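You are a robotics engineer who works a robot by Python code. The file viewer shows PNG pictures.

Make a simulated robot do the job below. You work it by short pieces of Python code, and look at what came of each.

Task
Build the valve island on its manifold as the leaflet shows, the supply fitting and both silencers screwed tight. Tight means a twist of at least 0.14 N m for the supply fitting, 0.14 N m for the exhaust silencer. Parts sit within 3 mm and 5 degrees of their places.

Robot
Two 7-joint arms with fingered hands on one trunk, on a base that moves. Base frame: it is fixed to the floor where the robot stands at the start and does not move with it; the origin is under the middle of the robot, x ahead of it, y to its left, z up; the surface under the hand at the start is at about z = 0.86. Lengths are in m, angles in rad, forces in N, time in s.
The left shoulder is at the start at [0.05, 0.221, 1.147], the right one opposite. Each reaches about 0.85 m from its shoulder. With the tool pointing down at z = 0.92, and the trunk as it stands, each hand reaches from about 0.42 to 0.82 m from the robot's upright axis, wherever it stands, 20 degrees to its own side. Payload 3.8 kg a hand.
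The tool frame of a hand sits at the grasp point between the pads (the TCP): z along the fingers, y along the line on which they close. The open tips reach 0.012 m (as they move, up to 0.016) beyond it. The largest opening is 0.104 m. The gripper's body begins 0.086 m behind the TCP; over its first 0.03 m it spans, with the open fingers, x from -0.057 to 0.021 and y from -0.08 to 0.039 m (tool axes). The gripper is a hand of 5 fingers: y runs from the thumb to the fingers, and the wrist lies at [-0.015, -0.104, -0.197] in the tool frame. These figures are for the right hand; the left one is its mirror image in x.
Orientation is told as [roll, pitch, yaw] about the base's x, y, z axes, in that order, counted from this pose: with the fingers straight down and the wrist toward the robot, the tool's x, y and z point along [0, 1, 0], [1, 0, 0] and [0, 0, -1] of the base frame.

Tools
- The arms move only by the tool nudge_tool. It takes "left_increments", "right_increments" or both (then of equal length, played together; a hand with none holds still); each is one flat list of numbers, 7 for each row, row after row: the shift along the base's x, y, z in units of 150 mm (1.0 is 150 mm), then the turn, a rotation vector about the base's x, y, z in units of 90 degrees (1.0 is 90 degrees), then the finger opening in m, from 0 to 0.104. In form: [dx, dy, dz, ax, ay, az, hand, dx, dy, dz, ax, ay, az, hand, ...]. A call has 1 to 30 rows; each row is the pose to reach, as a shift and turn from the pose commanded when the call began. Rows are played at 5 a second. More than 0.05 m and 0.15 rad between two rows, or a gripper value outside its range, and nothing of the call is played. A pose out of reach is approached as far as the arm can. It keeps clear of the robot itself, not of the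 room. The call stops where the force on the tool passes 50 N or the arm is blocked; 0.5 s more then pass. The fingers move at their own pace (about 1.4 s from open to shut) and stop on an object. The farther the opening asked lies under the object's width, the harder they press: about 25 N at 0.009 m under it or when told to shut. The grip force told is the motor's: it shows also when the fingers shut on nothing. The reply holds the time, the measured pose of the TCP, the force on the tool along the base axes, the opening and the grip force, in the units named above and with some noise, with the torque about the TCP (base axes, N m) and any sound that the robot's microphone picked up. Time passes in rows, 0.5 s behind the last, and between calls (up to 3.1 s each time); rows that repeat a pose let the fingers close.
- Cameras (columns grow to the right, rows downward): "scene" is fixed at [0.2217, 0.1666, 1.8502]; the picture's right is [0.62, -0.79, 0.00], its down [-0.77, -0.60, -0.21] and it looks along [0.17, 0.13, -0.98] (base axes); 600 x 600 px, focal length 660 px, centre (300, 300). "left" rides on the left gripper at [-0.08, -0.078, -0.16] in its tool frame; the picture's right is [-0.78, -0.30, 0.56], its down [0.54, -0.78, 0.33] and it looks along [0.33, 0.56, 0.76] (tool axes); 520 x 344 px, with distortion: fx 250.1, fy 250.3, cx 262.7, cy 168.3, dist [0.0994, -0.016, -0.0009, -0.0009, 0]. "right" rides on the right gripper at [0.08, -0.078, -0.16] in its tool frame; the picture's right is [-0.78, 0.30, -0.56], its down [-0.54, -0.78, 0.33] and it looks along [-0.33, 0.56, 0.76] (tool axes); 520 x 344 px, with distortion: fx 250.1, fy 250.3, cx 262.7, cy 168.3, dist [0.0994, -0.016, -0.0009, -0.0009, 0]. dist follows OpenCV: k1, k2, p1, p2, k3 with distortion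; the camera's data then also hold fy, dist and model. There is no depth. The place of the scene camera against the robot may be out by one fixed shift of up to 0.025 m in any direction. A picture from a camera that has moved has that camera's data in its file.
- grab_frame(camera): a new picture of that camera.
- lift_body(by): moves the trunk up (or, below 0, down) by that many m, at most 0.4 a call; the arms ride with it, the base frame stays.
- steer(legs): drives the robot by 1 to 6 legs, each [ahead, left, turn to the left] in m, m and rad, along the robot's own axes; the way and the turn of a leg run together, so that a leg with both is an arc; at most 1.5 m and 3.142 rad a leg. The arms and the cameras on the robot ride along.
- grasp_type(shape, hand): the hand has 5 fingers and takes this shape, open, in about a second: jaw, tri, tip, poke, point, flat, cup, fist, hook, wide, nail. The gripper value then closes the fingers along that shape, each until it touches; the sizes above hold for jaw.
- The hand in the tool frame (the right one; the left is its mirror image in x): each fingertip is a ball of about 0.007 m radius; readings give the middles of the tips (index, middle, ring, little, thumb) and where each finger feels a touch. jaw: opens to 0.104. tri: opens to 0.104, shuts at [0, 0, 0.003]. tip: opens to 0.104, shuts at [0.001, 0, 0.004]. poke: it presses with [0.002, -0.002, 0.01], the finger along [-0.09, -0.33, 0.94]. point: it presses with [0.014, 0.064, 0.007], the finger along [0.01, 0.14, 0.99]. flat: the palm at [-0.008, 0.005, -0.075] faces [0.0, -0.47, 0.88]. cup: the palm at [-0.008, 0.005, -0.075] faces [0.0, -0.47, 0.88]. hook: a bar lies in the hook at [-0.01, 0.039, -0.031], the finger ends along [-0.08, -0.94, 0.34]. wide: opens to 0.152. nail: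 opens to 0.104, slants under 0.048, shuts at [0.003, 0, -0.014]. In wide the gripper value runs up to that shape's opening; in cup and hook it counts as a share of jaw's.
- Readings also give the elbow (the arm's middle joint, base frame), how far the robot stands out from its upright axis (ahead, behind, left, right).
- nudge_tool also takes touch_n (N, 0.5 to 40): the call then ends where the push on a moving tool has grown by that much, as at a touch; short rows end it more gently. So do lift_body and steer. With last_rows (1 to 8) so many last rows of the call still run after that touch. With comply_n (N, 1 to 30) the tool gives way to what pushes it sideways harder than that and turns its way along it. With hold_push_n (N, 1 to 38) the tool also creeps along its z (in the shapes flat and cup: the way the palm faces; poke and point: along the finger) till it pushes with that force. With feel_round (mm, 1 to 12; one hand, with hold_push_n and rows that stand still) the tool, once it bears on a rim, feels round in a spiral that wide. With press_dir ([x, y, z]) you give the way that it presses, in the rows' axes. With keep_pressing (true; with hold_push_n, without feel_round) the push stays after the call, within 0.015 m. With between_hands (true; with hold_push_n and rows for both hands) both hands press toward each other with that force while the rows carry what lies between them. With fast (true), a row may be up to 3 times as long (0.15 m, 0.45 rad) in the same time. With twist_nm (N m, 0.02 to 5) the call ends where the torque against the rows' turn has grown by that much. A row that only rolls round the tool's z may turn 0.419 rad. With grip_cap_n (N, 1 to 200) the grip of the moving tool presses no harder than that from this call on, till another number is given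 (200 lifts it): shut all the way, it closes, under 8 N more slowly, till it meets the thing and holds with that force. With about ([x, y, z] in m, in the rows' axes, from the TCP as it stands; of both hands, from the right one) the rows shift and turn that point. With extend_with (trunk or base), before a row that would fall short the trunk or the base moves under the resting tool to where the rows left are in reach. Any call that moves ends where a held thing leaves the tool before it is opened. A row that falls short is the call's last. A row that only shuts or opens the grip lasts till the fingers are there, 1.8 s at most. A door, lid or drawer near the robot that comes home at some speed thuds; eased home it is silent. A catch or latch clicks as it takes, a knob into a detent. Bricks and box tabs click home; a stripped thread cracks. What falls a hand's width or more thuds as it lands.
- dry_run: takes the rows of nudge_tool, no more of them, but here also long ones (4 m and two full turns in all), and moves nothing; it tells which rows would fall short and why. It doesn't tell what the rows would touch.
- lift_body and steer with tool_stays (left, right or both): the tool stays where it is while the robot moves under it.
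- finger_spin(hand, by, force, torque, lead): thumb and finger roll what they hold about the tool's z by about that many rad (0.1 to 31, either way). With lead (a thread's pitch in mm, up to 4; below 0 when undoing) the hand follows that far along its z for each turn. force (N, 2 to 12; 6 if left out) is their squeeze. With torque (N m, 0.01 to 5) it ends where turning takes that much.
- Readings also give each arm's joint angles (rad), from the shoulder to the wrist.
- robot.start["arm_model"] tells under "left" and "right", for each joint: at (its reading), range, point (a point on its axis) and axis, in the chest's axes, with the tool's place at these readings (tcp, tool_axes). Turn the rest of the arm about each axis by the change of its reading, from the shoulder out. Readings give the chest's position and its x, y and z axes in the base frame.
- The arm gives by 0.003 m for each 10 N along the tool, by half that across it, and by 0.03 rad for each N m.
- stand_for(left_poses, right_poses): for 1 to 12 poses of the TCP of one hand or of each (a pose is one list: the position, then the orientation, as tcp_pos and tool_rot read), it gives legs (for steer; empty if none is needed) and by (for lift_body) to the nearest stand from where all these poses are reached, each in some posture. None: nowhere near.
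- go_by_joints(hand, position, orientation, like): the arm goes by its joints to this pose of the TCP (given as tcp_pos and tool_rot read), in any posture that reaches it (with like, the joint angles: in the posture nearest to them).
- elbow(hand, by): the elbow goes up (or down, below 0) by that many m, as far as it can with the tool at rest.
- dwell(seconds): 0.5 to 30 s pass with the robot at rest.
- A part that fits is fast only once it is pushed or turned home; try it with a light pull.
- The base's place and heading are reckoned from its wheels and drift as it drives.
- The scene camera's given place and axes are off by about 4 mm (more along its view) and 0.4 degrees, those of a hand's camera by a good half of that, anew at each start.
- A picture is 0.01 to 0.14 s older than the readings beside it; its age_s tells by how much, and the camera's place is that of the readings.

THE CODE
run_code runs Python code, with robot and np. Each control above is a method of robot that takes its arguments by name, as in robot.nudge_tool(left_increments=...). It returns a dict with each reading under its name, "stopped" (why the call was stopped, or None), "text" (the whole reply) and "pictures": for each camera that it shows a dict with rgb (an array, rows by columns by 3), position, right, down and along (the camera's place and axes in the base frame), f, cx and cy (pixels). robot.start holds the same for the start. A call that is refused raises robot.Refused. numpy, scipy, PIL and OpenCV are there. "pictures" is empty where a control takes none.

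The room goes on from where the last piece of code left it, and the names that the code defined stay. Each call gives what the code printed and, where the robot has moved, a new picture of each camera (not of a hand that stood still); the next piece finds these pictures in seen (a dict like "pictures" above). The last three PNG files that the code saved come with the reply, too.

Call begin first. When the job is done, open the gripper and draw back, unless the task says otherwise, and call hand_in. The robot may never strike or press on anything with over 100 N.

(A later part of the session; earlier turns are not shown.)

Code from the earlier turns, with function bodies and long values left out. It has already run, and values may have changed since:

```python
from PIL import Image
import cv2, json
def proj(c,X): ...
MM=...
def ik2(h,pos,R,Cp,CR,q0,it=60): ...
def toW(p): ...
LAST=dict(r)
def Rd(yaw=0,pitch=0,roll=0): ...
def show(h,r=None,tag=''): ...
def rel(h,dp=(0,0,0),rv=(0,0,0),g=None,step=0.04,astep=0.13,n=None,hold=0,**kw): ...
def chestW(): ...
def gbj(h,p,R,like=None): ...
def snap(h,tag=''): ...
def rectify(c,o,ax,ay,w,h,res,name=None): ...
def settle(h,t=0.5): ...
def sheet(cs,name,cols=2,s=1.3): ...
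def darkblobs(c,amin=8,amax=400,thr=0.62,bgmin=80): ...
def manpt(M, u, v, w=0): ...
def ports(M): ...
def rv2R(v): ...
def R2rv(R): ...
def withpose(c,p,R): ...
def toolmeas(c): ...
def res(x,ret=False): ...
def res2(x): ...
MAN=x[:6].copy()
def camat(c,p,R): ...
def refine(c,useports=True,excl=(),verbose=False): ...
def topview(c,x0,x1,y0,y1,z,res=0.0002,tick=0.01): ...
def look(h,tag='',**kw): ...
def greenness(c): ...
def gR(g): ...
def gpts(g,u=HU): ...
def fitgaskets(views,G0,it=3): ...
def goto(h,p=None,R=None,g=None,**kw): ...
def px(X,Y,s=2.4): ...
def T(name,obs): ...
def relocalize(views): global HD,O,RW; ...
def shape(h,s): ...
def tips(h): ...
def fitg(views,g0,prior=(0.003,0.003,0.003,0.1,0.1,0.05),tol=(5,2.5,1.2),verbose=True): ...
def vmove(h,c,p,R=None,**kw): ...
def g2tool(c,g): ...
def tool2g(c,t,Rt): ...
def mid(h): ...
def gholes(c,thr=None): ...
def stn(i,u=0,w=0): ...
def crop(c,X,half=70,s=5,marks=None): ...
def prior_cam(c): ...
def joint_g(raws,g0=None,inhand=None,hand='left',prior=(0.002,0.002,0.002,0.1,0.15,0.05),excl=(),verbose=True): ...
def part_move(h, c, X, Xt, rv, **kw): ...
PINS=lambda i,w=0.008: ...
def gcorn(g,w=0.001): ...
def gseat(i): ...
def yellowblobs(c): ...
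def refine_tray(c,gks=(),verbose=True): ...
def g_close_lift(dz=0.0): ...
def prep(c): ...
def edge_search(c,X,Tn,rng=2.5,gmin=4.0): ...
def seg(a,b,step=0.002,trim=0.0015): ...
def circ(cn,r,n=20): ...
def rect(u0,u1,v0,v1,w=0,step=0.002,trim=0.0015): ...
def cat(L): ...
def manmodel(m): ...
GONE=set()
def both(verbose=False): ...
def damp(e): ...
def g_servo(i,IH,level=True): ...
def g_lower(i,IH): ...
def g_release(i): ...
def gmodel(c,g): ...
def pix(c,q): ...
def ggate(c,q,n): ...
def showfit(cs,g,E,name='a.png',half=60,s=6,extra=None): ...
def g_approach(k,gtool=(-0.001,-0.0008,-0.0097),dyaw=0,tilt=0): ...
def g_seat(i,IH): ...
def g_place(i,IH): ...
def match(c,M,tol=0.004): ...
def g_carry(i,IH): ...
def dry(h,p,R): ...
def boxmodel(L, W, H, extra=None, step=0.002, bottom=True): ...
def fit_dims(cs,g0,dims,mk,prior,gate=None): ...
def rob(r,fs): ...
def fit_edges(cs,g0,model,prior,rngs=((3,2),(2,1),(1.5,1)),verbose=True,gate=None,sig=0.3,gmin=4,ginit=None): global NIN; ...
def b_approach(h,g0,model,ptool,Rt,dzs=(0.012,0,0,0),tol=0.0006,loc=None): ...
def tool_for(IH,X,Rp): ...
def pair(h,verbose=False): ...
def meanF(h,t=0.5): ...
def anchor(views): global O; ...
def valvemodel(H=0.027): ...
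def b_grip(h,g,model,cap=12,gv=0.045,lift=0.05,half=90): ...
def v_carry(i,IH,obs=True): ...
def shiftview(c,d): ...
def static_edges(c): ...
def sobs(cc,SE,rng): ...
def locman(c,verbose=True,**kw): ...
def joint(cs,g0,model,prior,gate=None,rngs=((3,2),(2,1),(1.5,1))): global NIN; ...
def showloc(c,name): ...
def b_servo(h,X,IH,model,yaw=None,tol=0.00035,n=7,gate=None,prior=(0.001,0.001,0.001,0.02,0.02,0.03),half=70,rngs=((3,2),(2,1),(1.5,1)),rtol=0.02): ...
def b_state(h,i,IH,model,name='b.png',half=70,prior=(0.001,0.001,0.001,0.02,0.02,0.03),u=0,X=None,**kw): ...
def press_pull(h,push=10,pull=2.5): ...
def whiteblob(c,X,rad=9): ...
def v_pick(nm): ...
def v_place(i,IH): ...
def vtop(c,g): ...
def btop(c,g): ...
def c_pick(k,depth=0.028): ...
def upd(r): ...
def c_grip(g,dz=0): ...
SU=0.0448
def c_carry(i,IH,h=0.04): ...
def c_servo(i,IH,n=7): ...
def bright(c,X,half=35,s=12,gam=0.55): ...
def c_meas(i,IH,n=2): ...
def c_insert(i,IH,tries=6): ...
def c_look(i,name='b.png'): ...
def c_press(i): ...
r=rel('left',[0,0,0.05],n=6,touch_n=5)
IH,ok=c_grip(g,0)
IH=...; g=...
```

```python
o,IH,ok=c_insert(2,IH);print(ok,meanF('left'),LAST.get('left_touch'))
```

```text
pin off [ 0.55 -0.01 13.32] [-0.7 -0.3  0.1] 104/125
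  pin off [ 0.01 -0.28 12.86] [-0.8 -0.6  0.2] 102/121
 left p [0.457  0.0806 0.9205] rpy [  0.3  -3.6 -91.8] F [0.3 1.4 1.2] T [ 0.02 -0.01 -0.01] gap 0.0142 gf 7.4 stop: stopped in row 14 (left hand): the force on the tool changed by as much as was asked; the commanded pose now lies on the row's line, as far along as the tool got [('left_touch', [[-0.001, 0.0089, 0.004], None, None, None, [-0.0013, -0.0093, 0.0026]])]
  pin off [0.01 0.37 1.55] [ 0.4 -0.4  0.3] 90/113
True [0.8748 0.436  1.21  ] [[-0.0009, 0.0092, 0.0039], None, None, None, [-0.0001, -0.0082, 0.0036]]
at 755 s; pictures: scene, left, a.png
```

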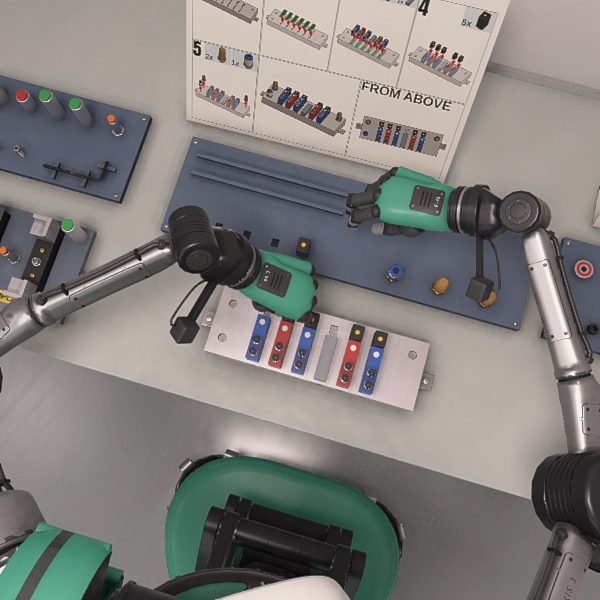

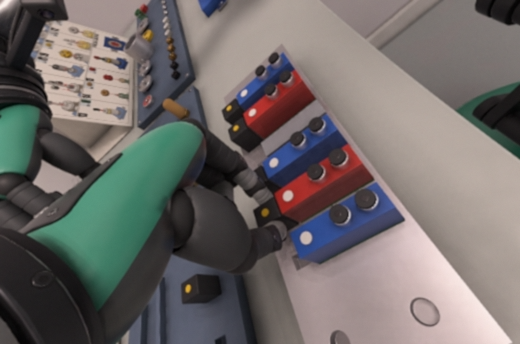

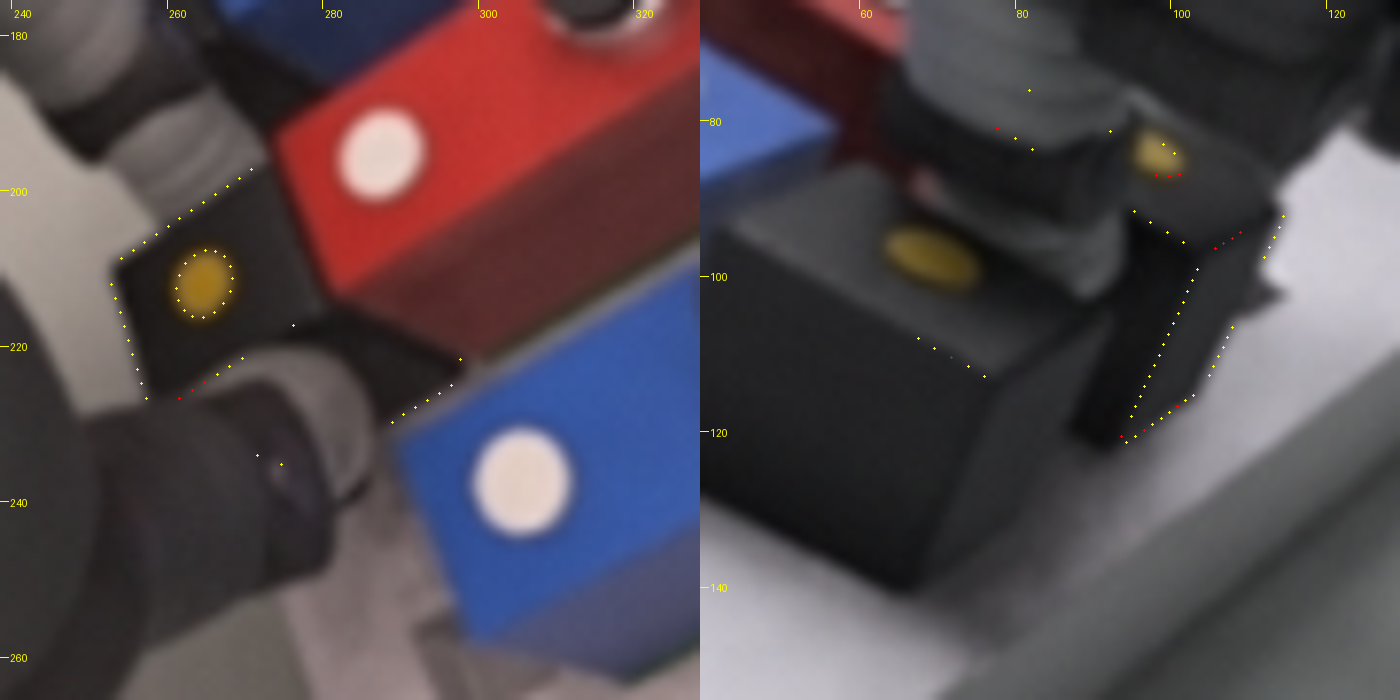

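```python
def c_release():
    r=rel('left',[0,0,0.003],n=2,hold=1);show('left',r)
    r=rel('left',[0,0.0005,0.0015],g=0.019,n=1,hold=3);show('left',r)
    r=rel('left',[0,0,0.02],n=5,hold=1);show('left',r)
c_release();GONE.add(2)
cs,g=c_look(2,'a.png')
if np.abs(g[:2]-stn(2,SU)[:2]).max()<0.001 and g[2]-MAN[2]<0.003:
    print(c_press(2));cs,g=c_look(2)
```

```text
left p [0.4581 0.0818 0.9231] rpy [  0.2  -3.6 -91.8] F [-0.3  0.2 -1.4] T [0.01 0.03 0.04] gap 0.015 gf 7.2 stop: None [('left_touch', [[-0.0015, 0.0079, 0.0036], None, None, None, [-0.001, -0.0105, 0.0029]])]
 left p [0.4576 0.0797 0.9262] rpy [  0.3  -3.8 -91.8] F [0.4 0.2 0.1] T [-0.   -0.01  0.02] gap 0.0163 gf 0.0 stop: None []
 left p [0.4582 0.0814 0.9454] rpy [  0.2  -3.5 -91.9] F [ 0.1 -0.7 -0.6] T [0.01 0.02 0.01] gap 0.0173 gf 0.1 stop: None []
left edges 386 / 446 shift [ 0.4 -0.  -0.  -0.6 -0.7 -0.2]
right edges 128 / 166 shift [ 0.4  0.  -0.7  0.2 -0.4 -0.6]
plug 2 [0.31 0.41 1.28] [ 0.7 -0.   0.2] 99/131
tips [[-0.002   0.0029  0.0038]
 [-0.0004 -0.0064  0.0025]] d [ 0.0016 -0.0022 -0.052 ]
 left p [0.4598 0.0802 0.9335] rpy [  0.3  -3.5 -91.8] F [0.3 0.8 1.4] T [0.07 0.01 0.02] gap 0.0001 gf 5.3 stop: stopped in row 16 (left hand): the force on the tool changed by as much as was asked; the commanded pose now lies on the row's line, as far along as the tool got [('heard', 'snap')]
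 left p [0.4595 0.08   0.9333] rpy [  0.5  -3.6 -91.7] F [-1.5  4.   9. ] T [ 0.14 -0.02  0.07] gap 0.0001 gf 4.9 stop: None [('left_touch', [None, None, None, None, [0.0032, -0.0069, 0.0093]])]
[-1.0397  4.2084  8.64  ]
['snap', None, None]
left edges 386 / 440 shift [ 0.1 -0.3  0.2  0.5 -0.1 -0.1]
right edges 149 / 183 shift [-0.4 -0.1 -0.9 -0.2 -0.6 -0.4]
plug 2 [0.13 0.1  1.27] [0.2 0.  0.2] 112/134
at 770 s; pictures: scene, left, a.png, b.png
```

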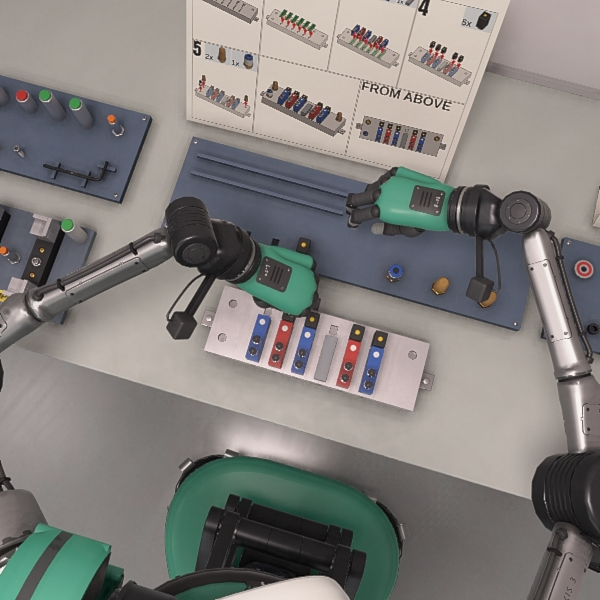

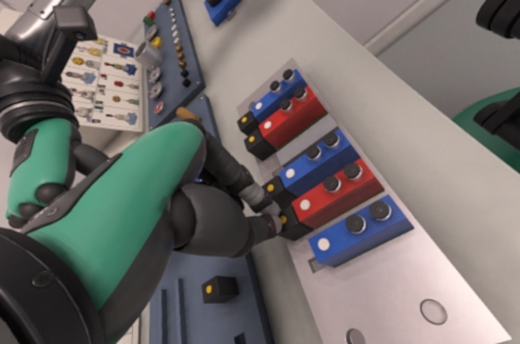

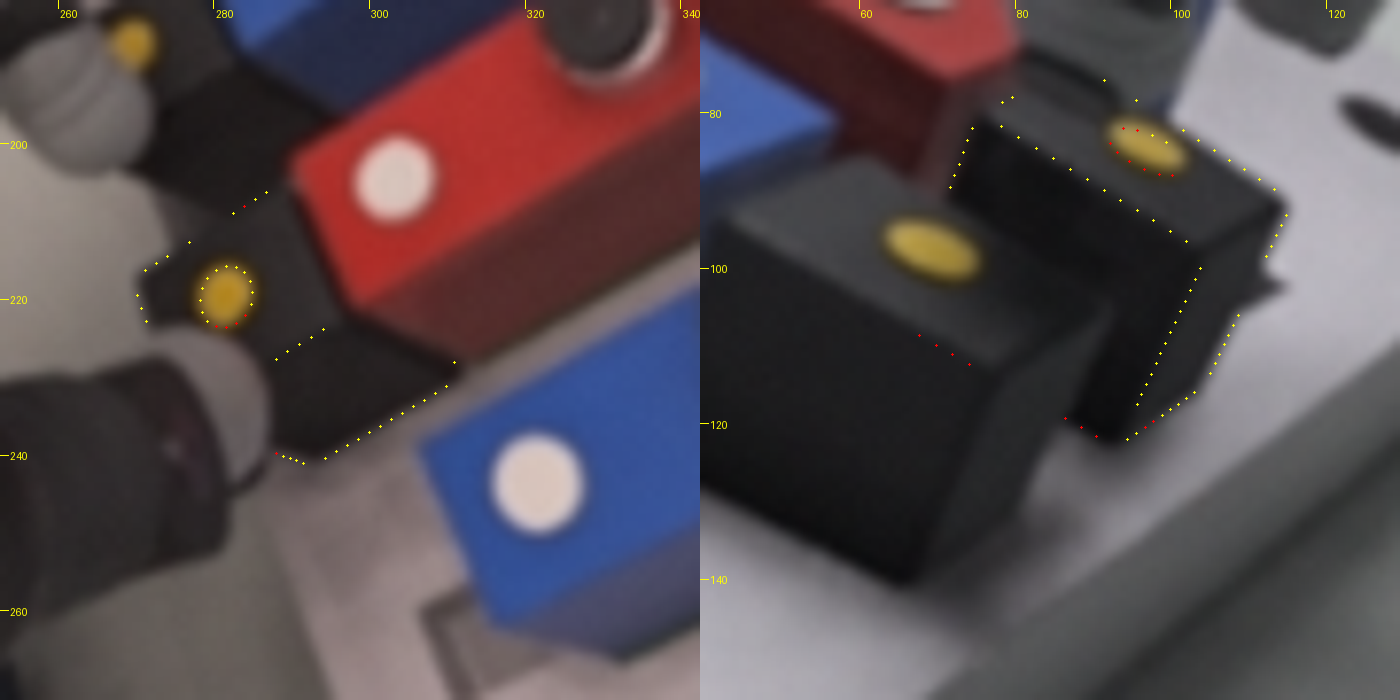

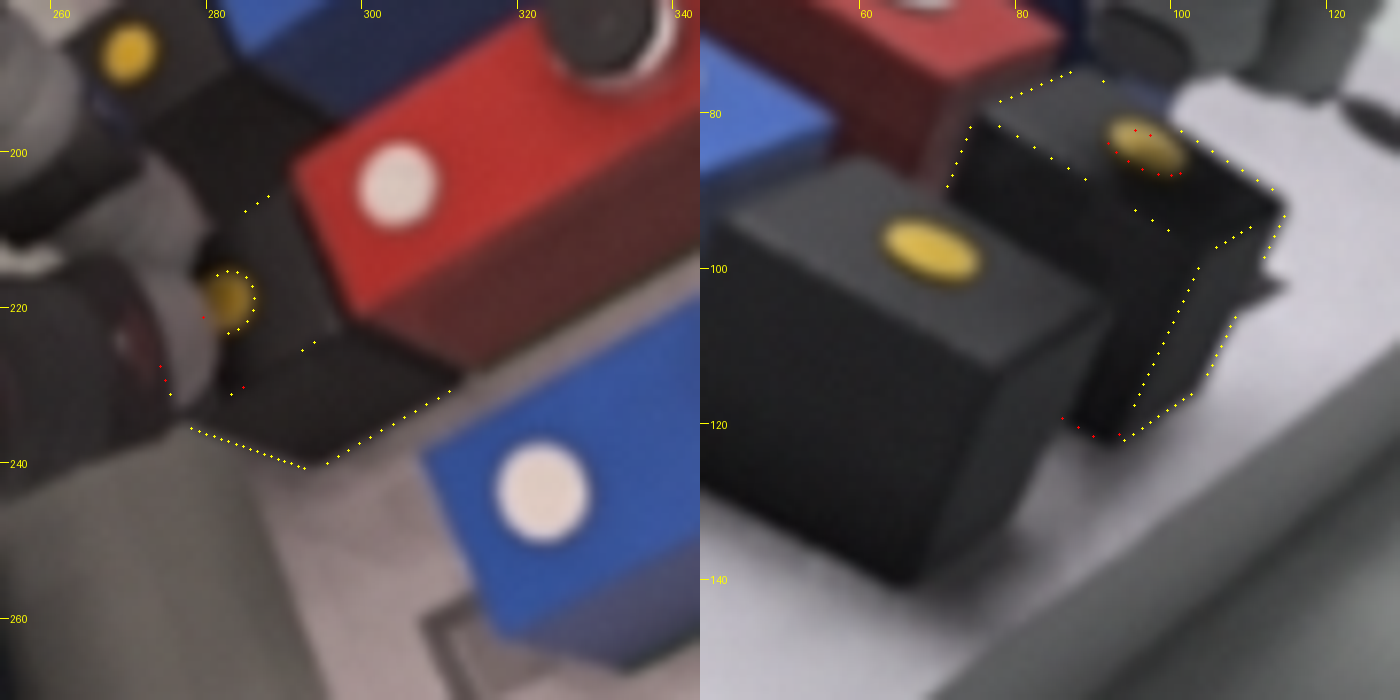

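```python
rel('right',[0,-0.13,0.0])
g,t=c_pick(4)
```

```text
in tool [-0.6 -1.1 55.8] 77 1.6
in tool [-0.3 -0.6 41.5] 64 1.6
in tool [ 0.3 -2.  31.2] 76 0.5
in tool [-0.2  0.3 29.7] 78 -0.0
in tool [ 0.1 -1.4 29. ] 86 -0.1
fit [565.76  91.02 875.02] [-0.18  0.02  0.18] n [87] in 77 sd [0.11 0.12 0.15] [0.58 0.08 0.08]
in tool [ 0.4 -0.3 28.8]
at 781 s; pictures: scene, right, left, a.png
```

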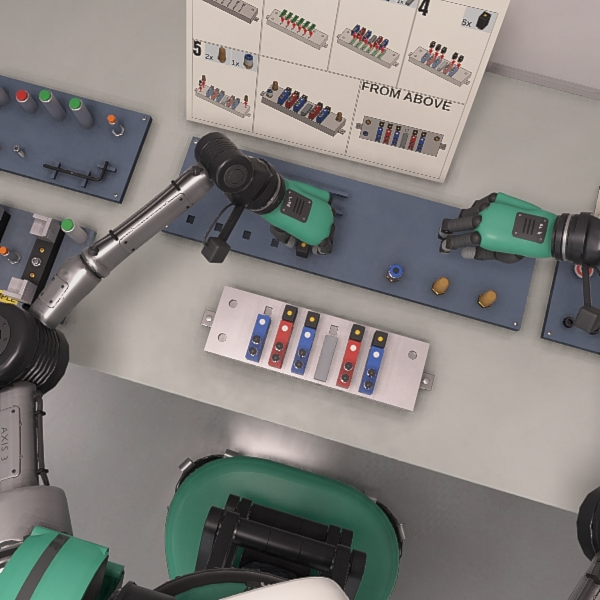

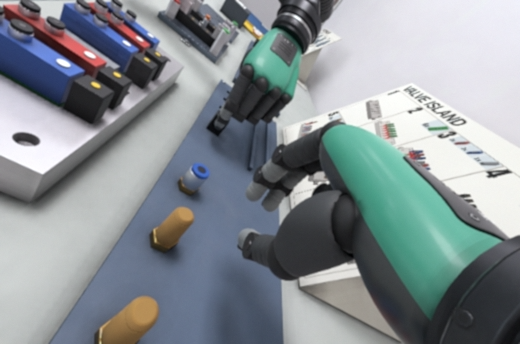

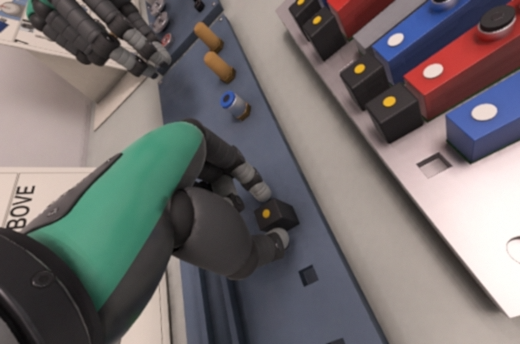

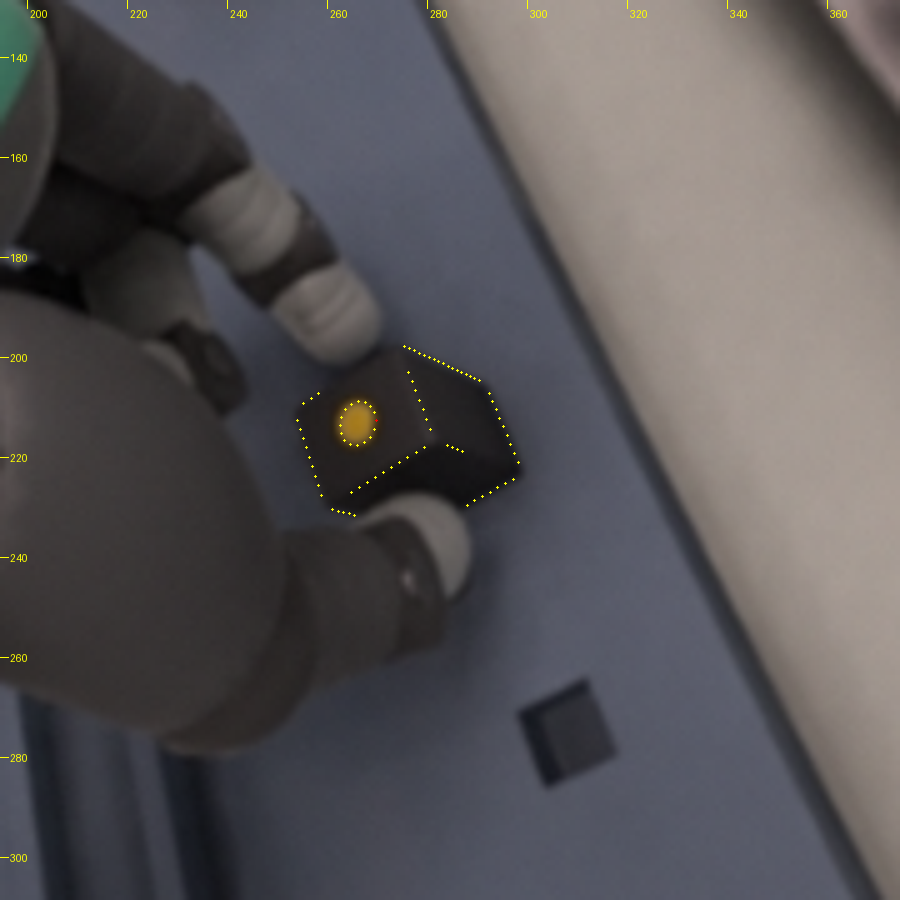

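```python
IH,ok=c_grip(g,-0.0005);print(ok)
if ok:
    LEDOK=[]
    c_carry(1,IH,0.035)
    IH,e,g=c_servo(1,IH,n=4)
    show('left');print(LAST.get('left_touch'))
```

```text
in tool [ 0.3322 -0.2504 28.7522]
 left p [0.5649 0.0909 0.9025] rpy [  0.5  -0.1 -90.3] F [0.5 0.2 0.6] T [ 0.01 -0.02 -0.02] gap 0.0136 gf 6.9 stop: None [('left_touch', [[-0.0011, 0.0078, 0.0044], None, None, None, [0.0003, -0.01, 0.0029]])]
 left p [0.5653 0.0909 0.9163] rpy [  0.5  -0.1 -90.3] F [-1.   0.8 -0.3] T [-0.02 -0.    0.01] gap 0.0135 gf 7.1 stop: None [('left_touch', [[-0.001, 0.0085, 0.0038], None, None, None, [-0.0009, -0.01, 0.0028]])]
 left p [0.5652 0.0907 0.9476] rpy [  0.5  -0.1 -90.3] F [-0.6  0.6 -0.1] T [0.   0.   0.01] gap 0.0136 gf 6.9 stop: None [('left_touch', [[-0.0008, 0.0083, 0.0039], None, None, None, [-0.0009, -0.0087, 0.0039]])]
fit [564.32  91.8  918.83] [1.16 1.74 3.11] n [86] in 80 sd [0.24 0.28 0.57] [0.55 0.47 0.48]
[-0.8434 -0.9707 29.0699]
True
 left p [0.4613 0.1142 0.957 ] rpy [  2.2  -2.9 -91.6] F [-0.1  0.2  0. ] T [-0.   -0.01 -0.03] gap 0.0136 gf 6.7 stop: None [('left_touch', [[-0.0013, 0.0081, 0.0043], None, None, None, [-0.0011, -0.0091, 0.0037]])]
[1.319, 0.967, -1.084, 1.866, 1.864, -1.257, -0.81] [1.419, 0.309, -1.182, 0.939, 2.155, -1.115, -1.223]
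left edges 384 / 444 shift [ 0.1 -0.7  0.1 -0.9 -0.2  0.2]
right edges 104 / 124 shift [ 0.4  0.3  0.2  0.2  0.1 -0. ]
  err [ -2.27  -0.42 -24.75] [-0.09  0.83 -0.6 ] 135/148 inhand [-0.9 -1.  28.7]
  err [-1.17  0.14 -0.78] [ 0.14  0.61 -0.08] 92/110 inhand [-0.7 -1.  28.7]
  err [-0.56  0.45 -0.06] [ 0.05  0.5  -0.  ] 97/108 inhand [-0.8 -1.1 28.6]
  err [ 0.33 -0.44 -0.48] [-0.05  0.63 -0.23] 89/104 inhand [-0.7 -1.1 28.8]
 left p [0.4579 0.114  0.9335] rpy [  1.7  -2.9 -91.9] F [-0.6  0.2  0.2] T [ 0.01  0.01 -0.02] gap 0.0136 gf 6.9 stop: None 
[[-0.0006, 0.0079, 0.0046], None, None, None, [-0.0017, -0.0089, 0.0034]]
at 794 s; pictures: scene, right, left, a.png
```

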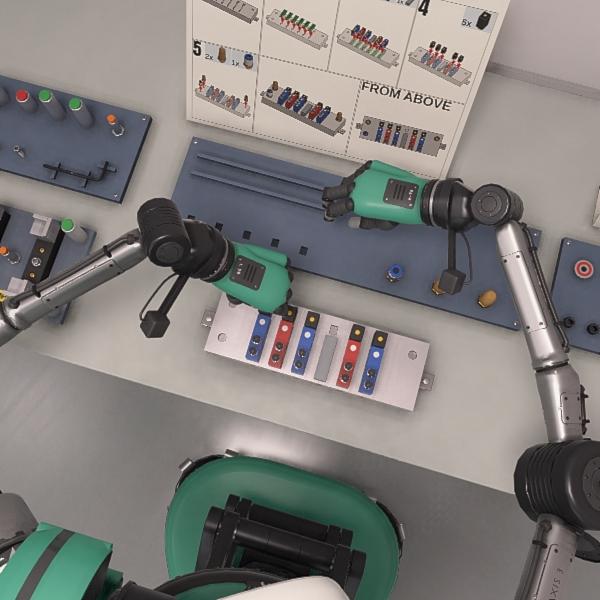

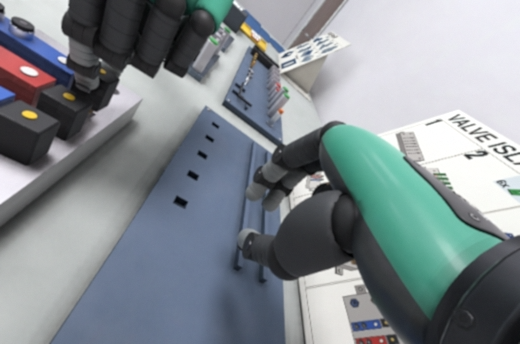

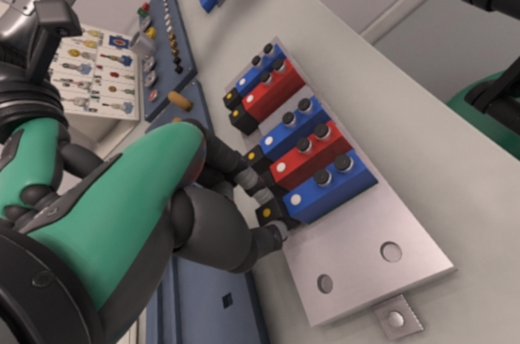

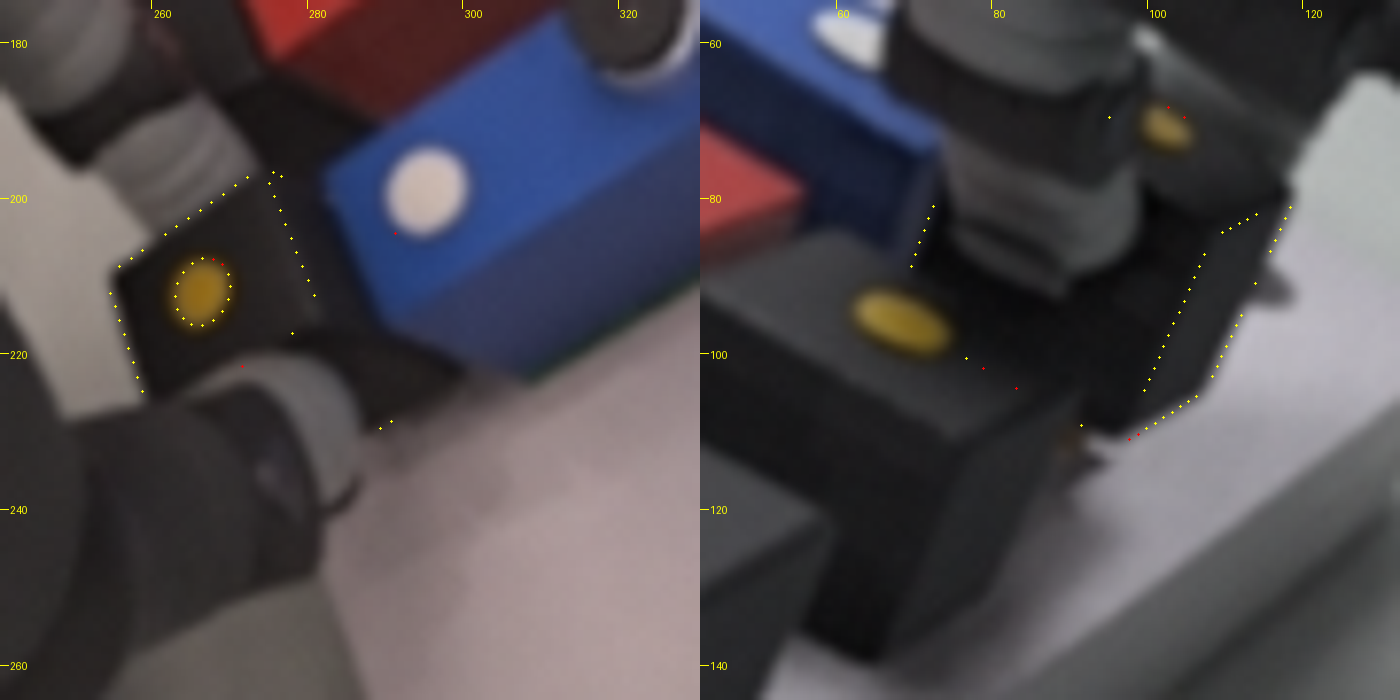

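```python
o,IH,ok=c_insert(1,IH);print(ok,meanF('left'),LAST.get('left_touch'))
if ok and o[2]<0.003:
    c_release();GONE.add(1)
    cs,g=c_look(1,'a.png')
    if np.abs(g[:2]-stn(1,SU)[:2]).max()<0.001 and g[2]-MAN[2]<0.003:
        print(c_press(1));cs,g=c_look(1)
```

```text
pin off [-0.23  0.53 11.98] [ 0.2 -0.7  0.2] 90/108
 left p [0.4577 0.1146 0.9218] rpy [  1.7  -2.9 -91.9] F [0.6 0.2 0.3] T [0.07 0.03 0.03] gap 0.0136 gf 7.3 stop: stopped in row 13 (left hand): the force on the tool changed by as much as was asked; the commanded pose now lies on the row's line, as far along as the tool got [('left_touch', [[-0.0002, 0.0065, 0.0039], None, None, None, [0.0002, -0.0108, 0.0032]])]
  pin off [0.38 0.54 1.32] [-1.3  0.2  0.1] 92/108
True [0.5071 0.3247 1.24  ] [[-0.0005, 0.0071, 0.003], None, None, None, [0.0002, -0.0119, 0.0026]]
 left p [0.458  0.1149 0.924 ] rpy [  1.8  -3.2 -92.1] F [-0.7 -0.8  0.2] T [-0.01  0.03  0.01] gap 0.0136 gf 7.3 stop: None [('left_touch', [[-0.001, 0.0088, 0.0038], None, None, None, [-0.0015, -0.0093, 0.0026]])]
 left p [0.4581 0.1133 0.9261] rpy [  1.8  -2.9 -92.1] F [0.5 0.2 0. ] T [-0.04  0.01  0.  ] gap 0.0162 gf 0.1 stop: None []
 left p [0.4586 0.1147 0.9456] rpy [  1.9  -2.9 -92.1] F [ 0.4 -0.1  0.6] T [ 0.01  0.01 -0.02] gap 0.0177 gf 0.1 stop: None []
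left edges 345 / 425 shift [ 0.3  0.1  1.  -1.1  0.4  0. ]
right edges 109 / 124 shift [0.5 0.7 0.2 0.6 0.  0. ]
plug 1 [0.21 0.49 1.37] [ 0.8 -0.2  1.1] 112/138
tips [[-0.0012  0.0034  0.0048]
 [ 0.0001 -0.0056  0.0025]] d [ 0.0004 -0.0027 -0.0522]
 left p [0.4587 0.1133 0.9336] rpy [  1.8  -2.9 -92.1] F [ 0.6 -0.   2. ] T [ 0.03 -0.    0.01] gap 0.0 gf 7.7 stop: stopped in row 18 (left hand): the force on the tool changed by as much as was asked; the commanded pose now lies on the row's line, as far along as the tool got [('heard', 'snap')]
 left p [0.4588 0.1133 0.9334] rpy [  1.9  -2.7 -92. ] F [0.4 2.7 9.8] T [ 0.14  0.03 -0.01] gap 0.0 gf 6.8 stop: None [('left_touch', [None, None, None, None, [-0.0024, -0.0053, 0.0081]])]
[-0.4257  2.8098  9.43  ]
['snap', None, None]
left edges 354 / 424 shift [ 0.1  0.3 -0.5 -0.4 -0.2 -0. ]
right edges 109 / 123 shift [ 0.5  0.6  0.3  0.5 -0.  -0.6]
plug 1 [ 0.26 -0.01  1.36] [ 0.3 -0.   1.3] 103/137
at 810 s; pictures: scene, left, a.png, b.png
```

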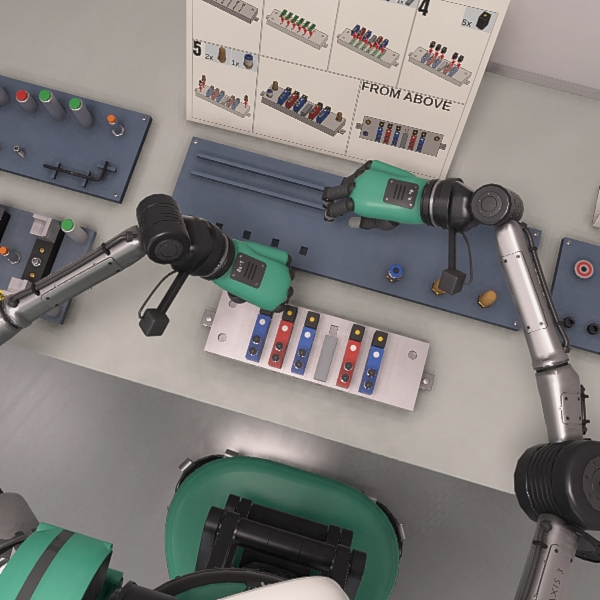

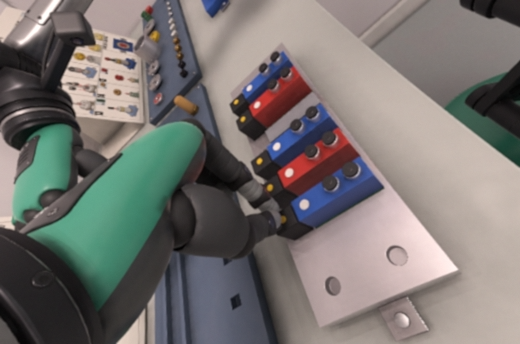

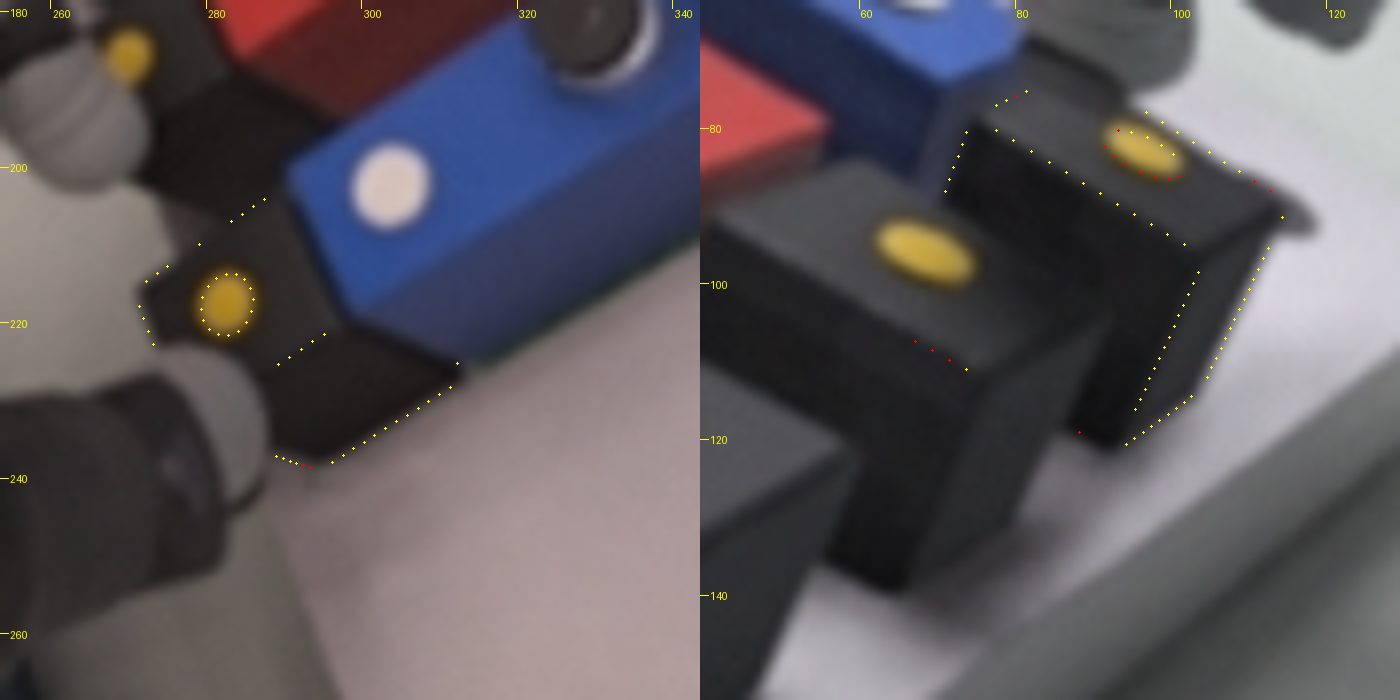

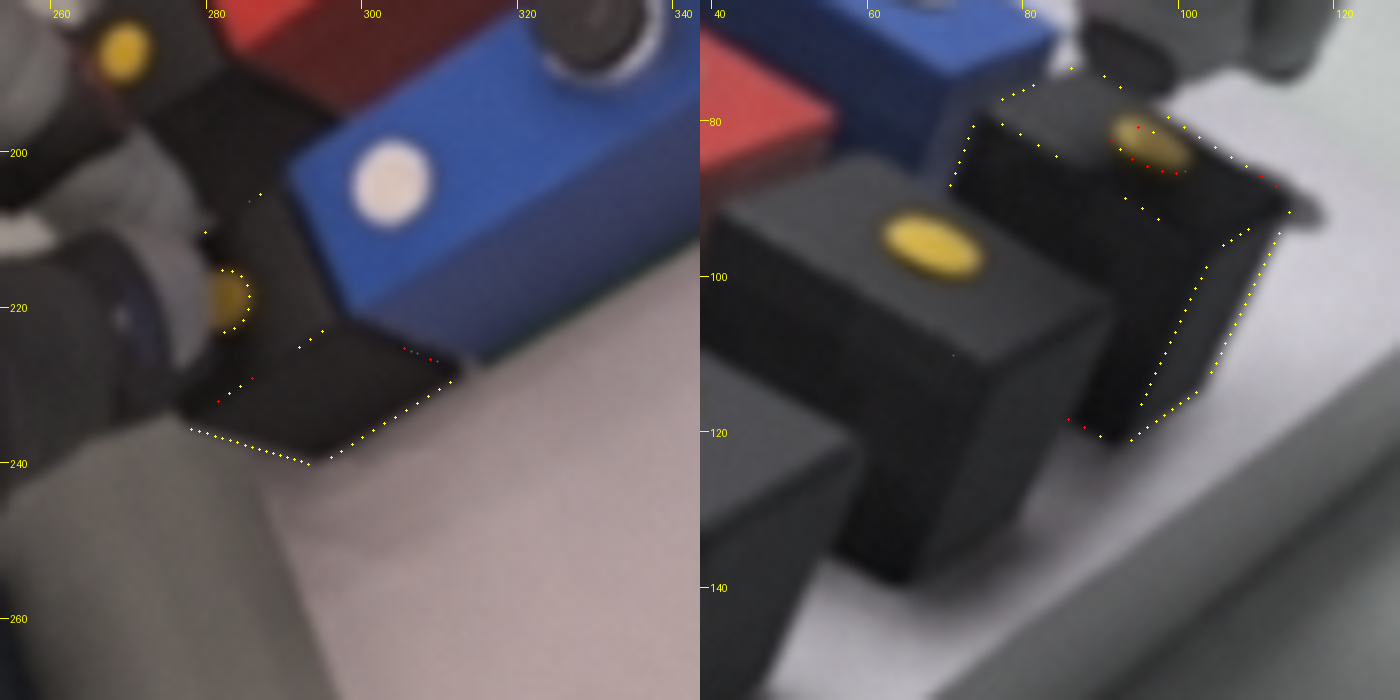

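```python
rel('left',[0,0,0.03],g=0.03)
FV=[]
for y in (0.0,-0.04,-0.11):
    goto('right',[0.607,y,0.947],Rd(90,-25),hold=2);FV.append(locman(snap('right')))
FT=[np.array([0.5656,-0.0487,0.875]),np.array([0.5656,-0.1185,0.875]),np.array([0.5665,-0.1882,0.875])]
def side(c,X,w=0.04,z0=-0.008,z1=0.045,res=0.0001):
    d=X-c['position'];d[2]=0;d/=np.linalg.norm(d);ax=np.array([d[1],-d[0],0])
    s=np.arange(-w/2,w/2,res);z=np.arange(z1,z0,-res)
    P=X+s[None,:,None]*ax+z[:,None,None]*np.array([0,0,1.])
    uv=proj(c,P.reshape(-1,3)).reshape(len(z),len(s),2).astype(np.float32)
    im=cv2.remap(c['rgb'],uv[...,0],uv[...,1],cv2.INTER_CUBIC).copy()
    for k in range(int(z0*1000/5)*5,int(z1*1000),5):
        y=int((z1-k/1000)/res);cv2.line(im,(0,y),(12,y),(255,255,0),1);cv2.putText(im,str(k),(14,y+4),0,0.4,(255,255,0))
    for k in range(-15,16,5):
        x=int((k/1000+w/2)/res);cv2.line(im,(x,0),(x,12),(255,255,0),1);cv2.putText(im,str(k),(x-6,24),0,0.4,(255,255,0))
    return im
Image.fromarray(np.hstack([side(FV[0],FT[0]),side(FV[1],FT[0]),side(FV[1],FT[1]),side(FV[2],FT[1])])).save('a.png')
sheet(FV,'b.png',s=1.5)
for c in FV: print(c['position'])
```

```text
right edges 148 / 184 shift [ 0.5  0.2  0.7  1.8  0.5 -0.5]
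right edges 177 / 235 shift [-0.7  0.4  0.2  0.6  0.4 -0.9]
right edges 217 / 299 shift [ 0.   0.4 -0.3  1.1 -0.8 -0.9]
[ 0.5266 -0.1373  1.0577]
[ 0.5277 -0.1754  1.0585]
[ 0.5256 -0.2467  1.0575]
at 814 s; pictures: scene, right, left, a.png, b.png
```

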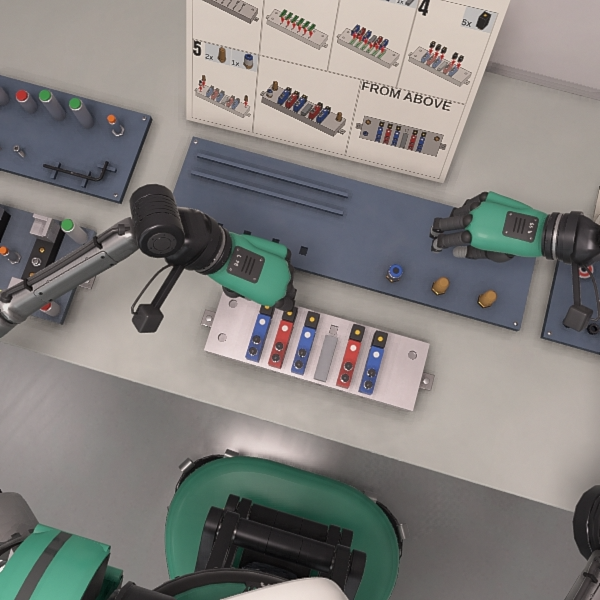

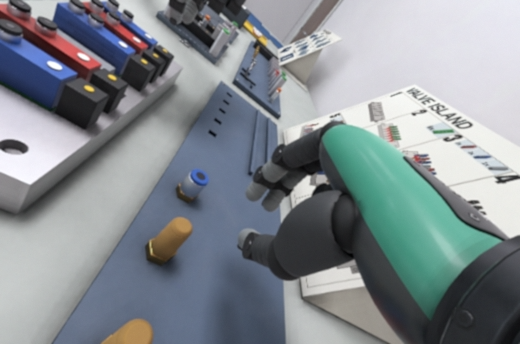

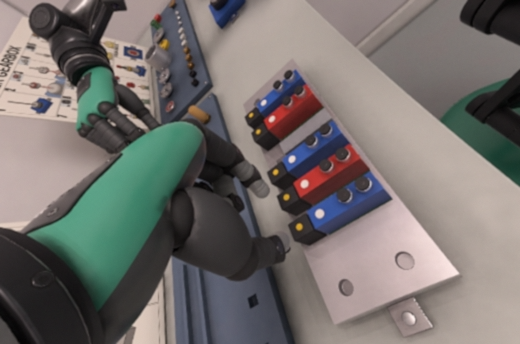

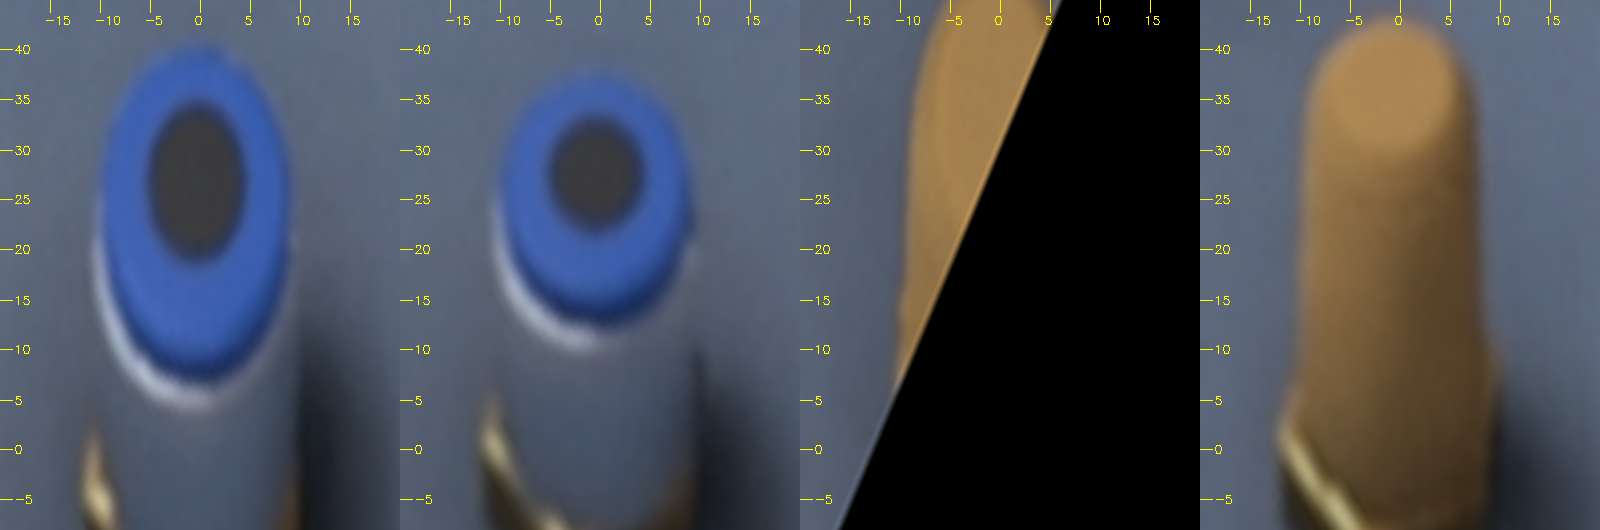

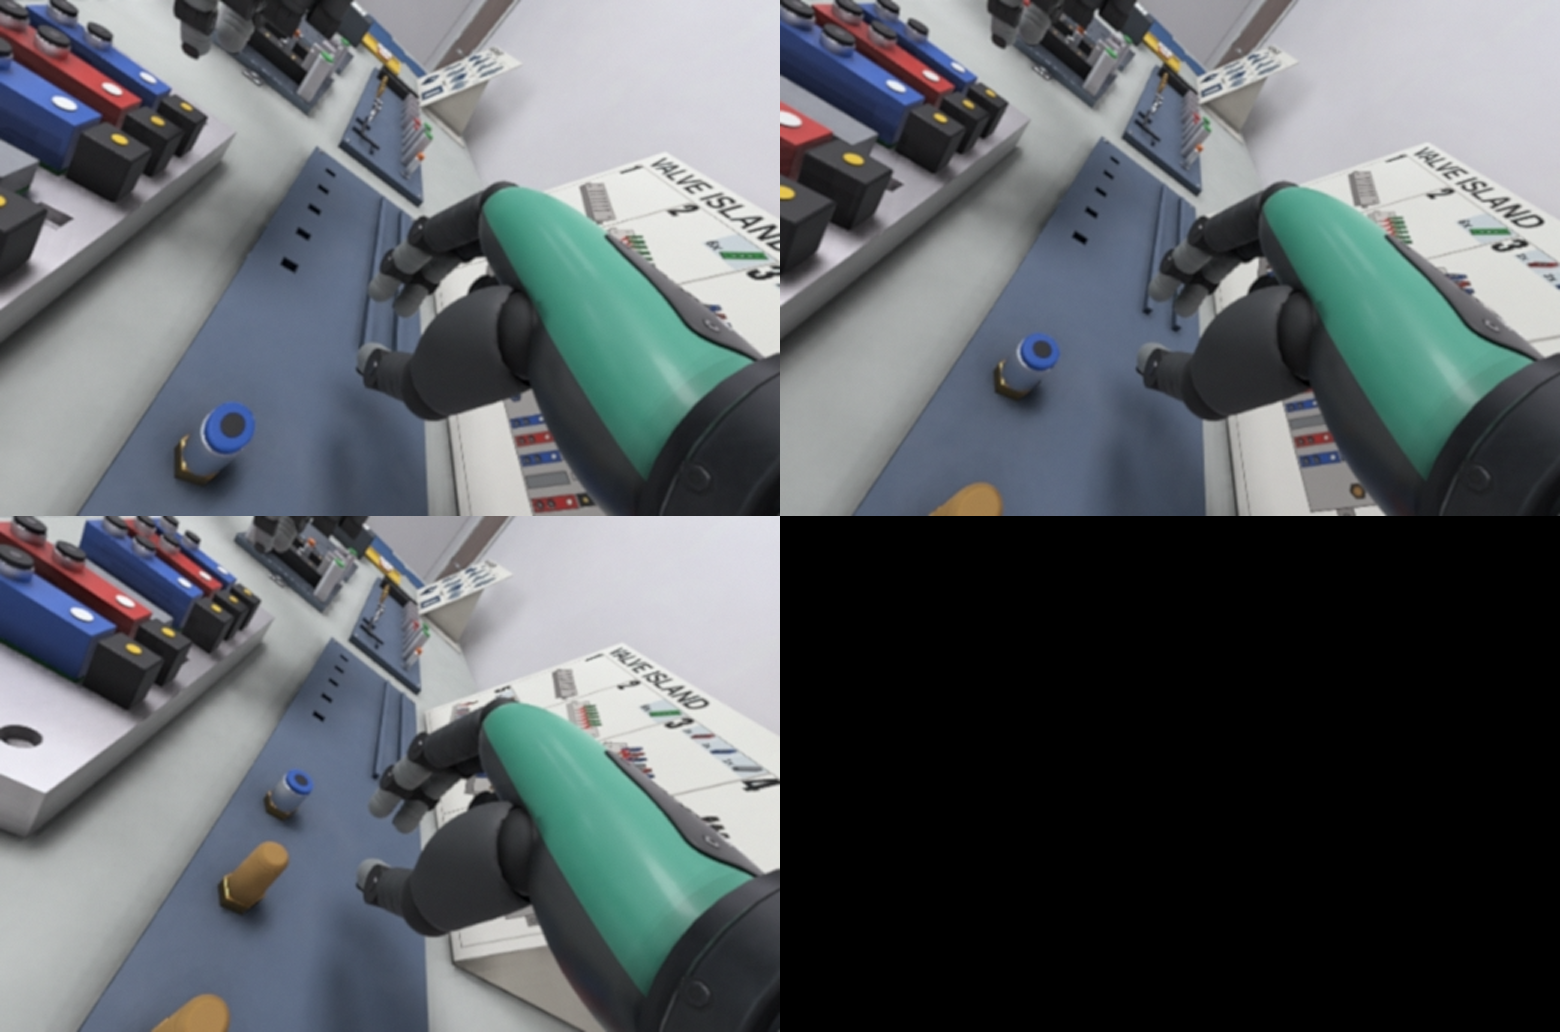

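```python
HOLES={'FL':manpt(MAN,-0.0112,0.1347),'RL':manpt(MAN,0.0408,0.1348),'RR':manpt(MAN,0.0408,-0.1347)}
print(HOLES, toW([-0.042,0.06,0]))
Cp,CR=chestW();print(Cp)
for h,nm,dz in (('left','FL',0.02),('left','RL',0.028),('right','RR',0.028),('right','FL',0.02),('right','RL',0.028)):
    out=[]
    for yaw in range(-90,91,15):
        q,er,mg=ik2(h,HOLES[nm]+[0,0,dz],Rd(yaw),Cp,CR,[1.5,0.7,-1.3,1.6,1.6,-1.2,0])
        out.append('%d:%s'%(yaw,('%.2f'%mg) if er<0.002 else '-'))
    print(h,nm,' '.join(out))
print(MM['left']['rg'])
for yaw in (-45,-20,0):
    print(yaw);dry('left',HOLES['FL']+[0,0,0.03],Rd(yaw))
```

```text
{'FL': array([0.4029, 0.1658, 0.8921]), 'RL': array([0.4549, 0.1657, 0.8921]), 'RR': array([ 0.4538, -0.1038,  0.8921])} [ 0.002  -0.0012  0.    ]
[ 0.0127 -0.0013  1.1519]
left FL -90:0.45 -75:0.35 -60:0.24 -45:0.15 -30:0.07 -15:0.02 0:0.01 15:0.03 30:0.08 45:0.15 60:0.25 75:0.23 90:0.07
left RL -90:0.66 -75:0.55 -60:0.44 -45:0.34 -30:0.26 -15:0.21 0:0.19 15:0.20 30:0.25 45:0.33 60:0.32 75:0.30 90:0.21
right RR -90:0.17 -75:0.30 -60:0.35 -45:0.38 -30:0.35 -15:0.28 0:0.24 15:0.24 30:0.27 45:0.34 60:0.43 75:0.53 90:0.65
right FL -90:- -75:- -60:- -45:0.03 -30:0.11 -15:0.21 0:0.31 15:0.42 30:0.52 45:0.59 60:0.62 75:0.63 90:0.61
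right RL -90:- -75:- -60:- -45:0.03 -30:0.13 -15:0.23 0:0.33 15:0.44 30:0.52 45:0.57 60:0.60 75:0.59 90:0.55
[[-1.1519  2.9671]
 [-0.4014  2.5656]
 [-2.5656  2.5656]
 [ 0.0349  2.5133]
 [-2.8623  2.8623]
 [-2.0071  2.0071]
 [-3.002   3.002 ]]
-45
every row is in reach
left fingertips at the last pose, as now bent (base frame): [[0.29, 0.354, 0.919], [0.27, 0.373, 0.97], [0.273, 0.389, 0.978], [0.277, 0.4, 0.985], [0.249, 0.372, 0.92]]
-20
every row is in reach
left fingertips at the last pose, as now bent (base frame): [[0.292, 0.364, 0.919], [0.266, 0.372, 0.97], [0.262, 0.388, 0.978], [0.261, 0.4, 0.985], [0.247, 0.362, 0.92]]
0
every row is in reach
left fingertips at the last pose, as now bent (base frame): [[0.29, 0.371, 0.919], [0.263, 0.37, 0.97], [0.254, 0.384, 0.978], [0.249, 0.395, 0.985], [0.248, 0.355, 0.92]]
at 814 s; pictures: scene
```

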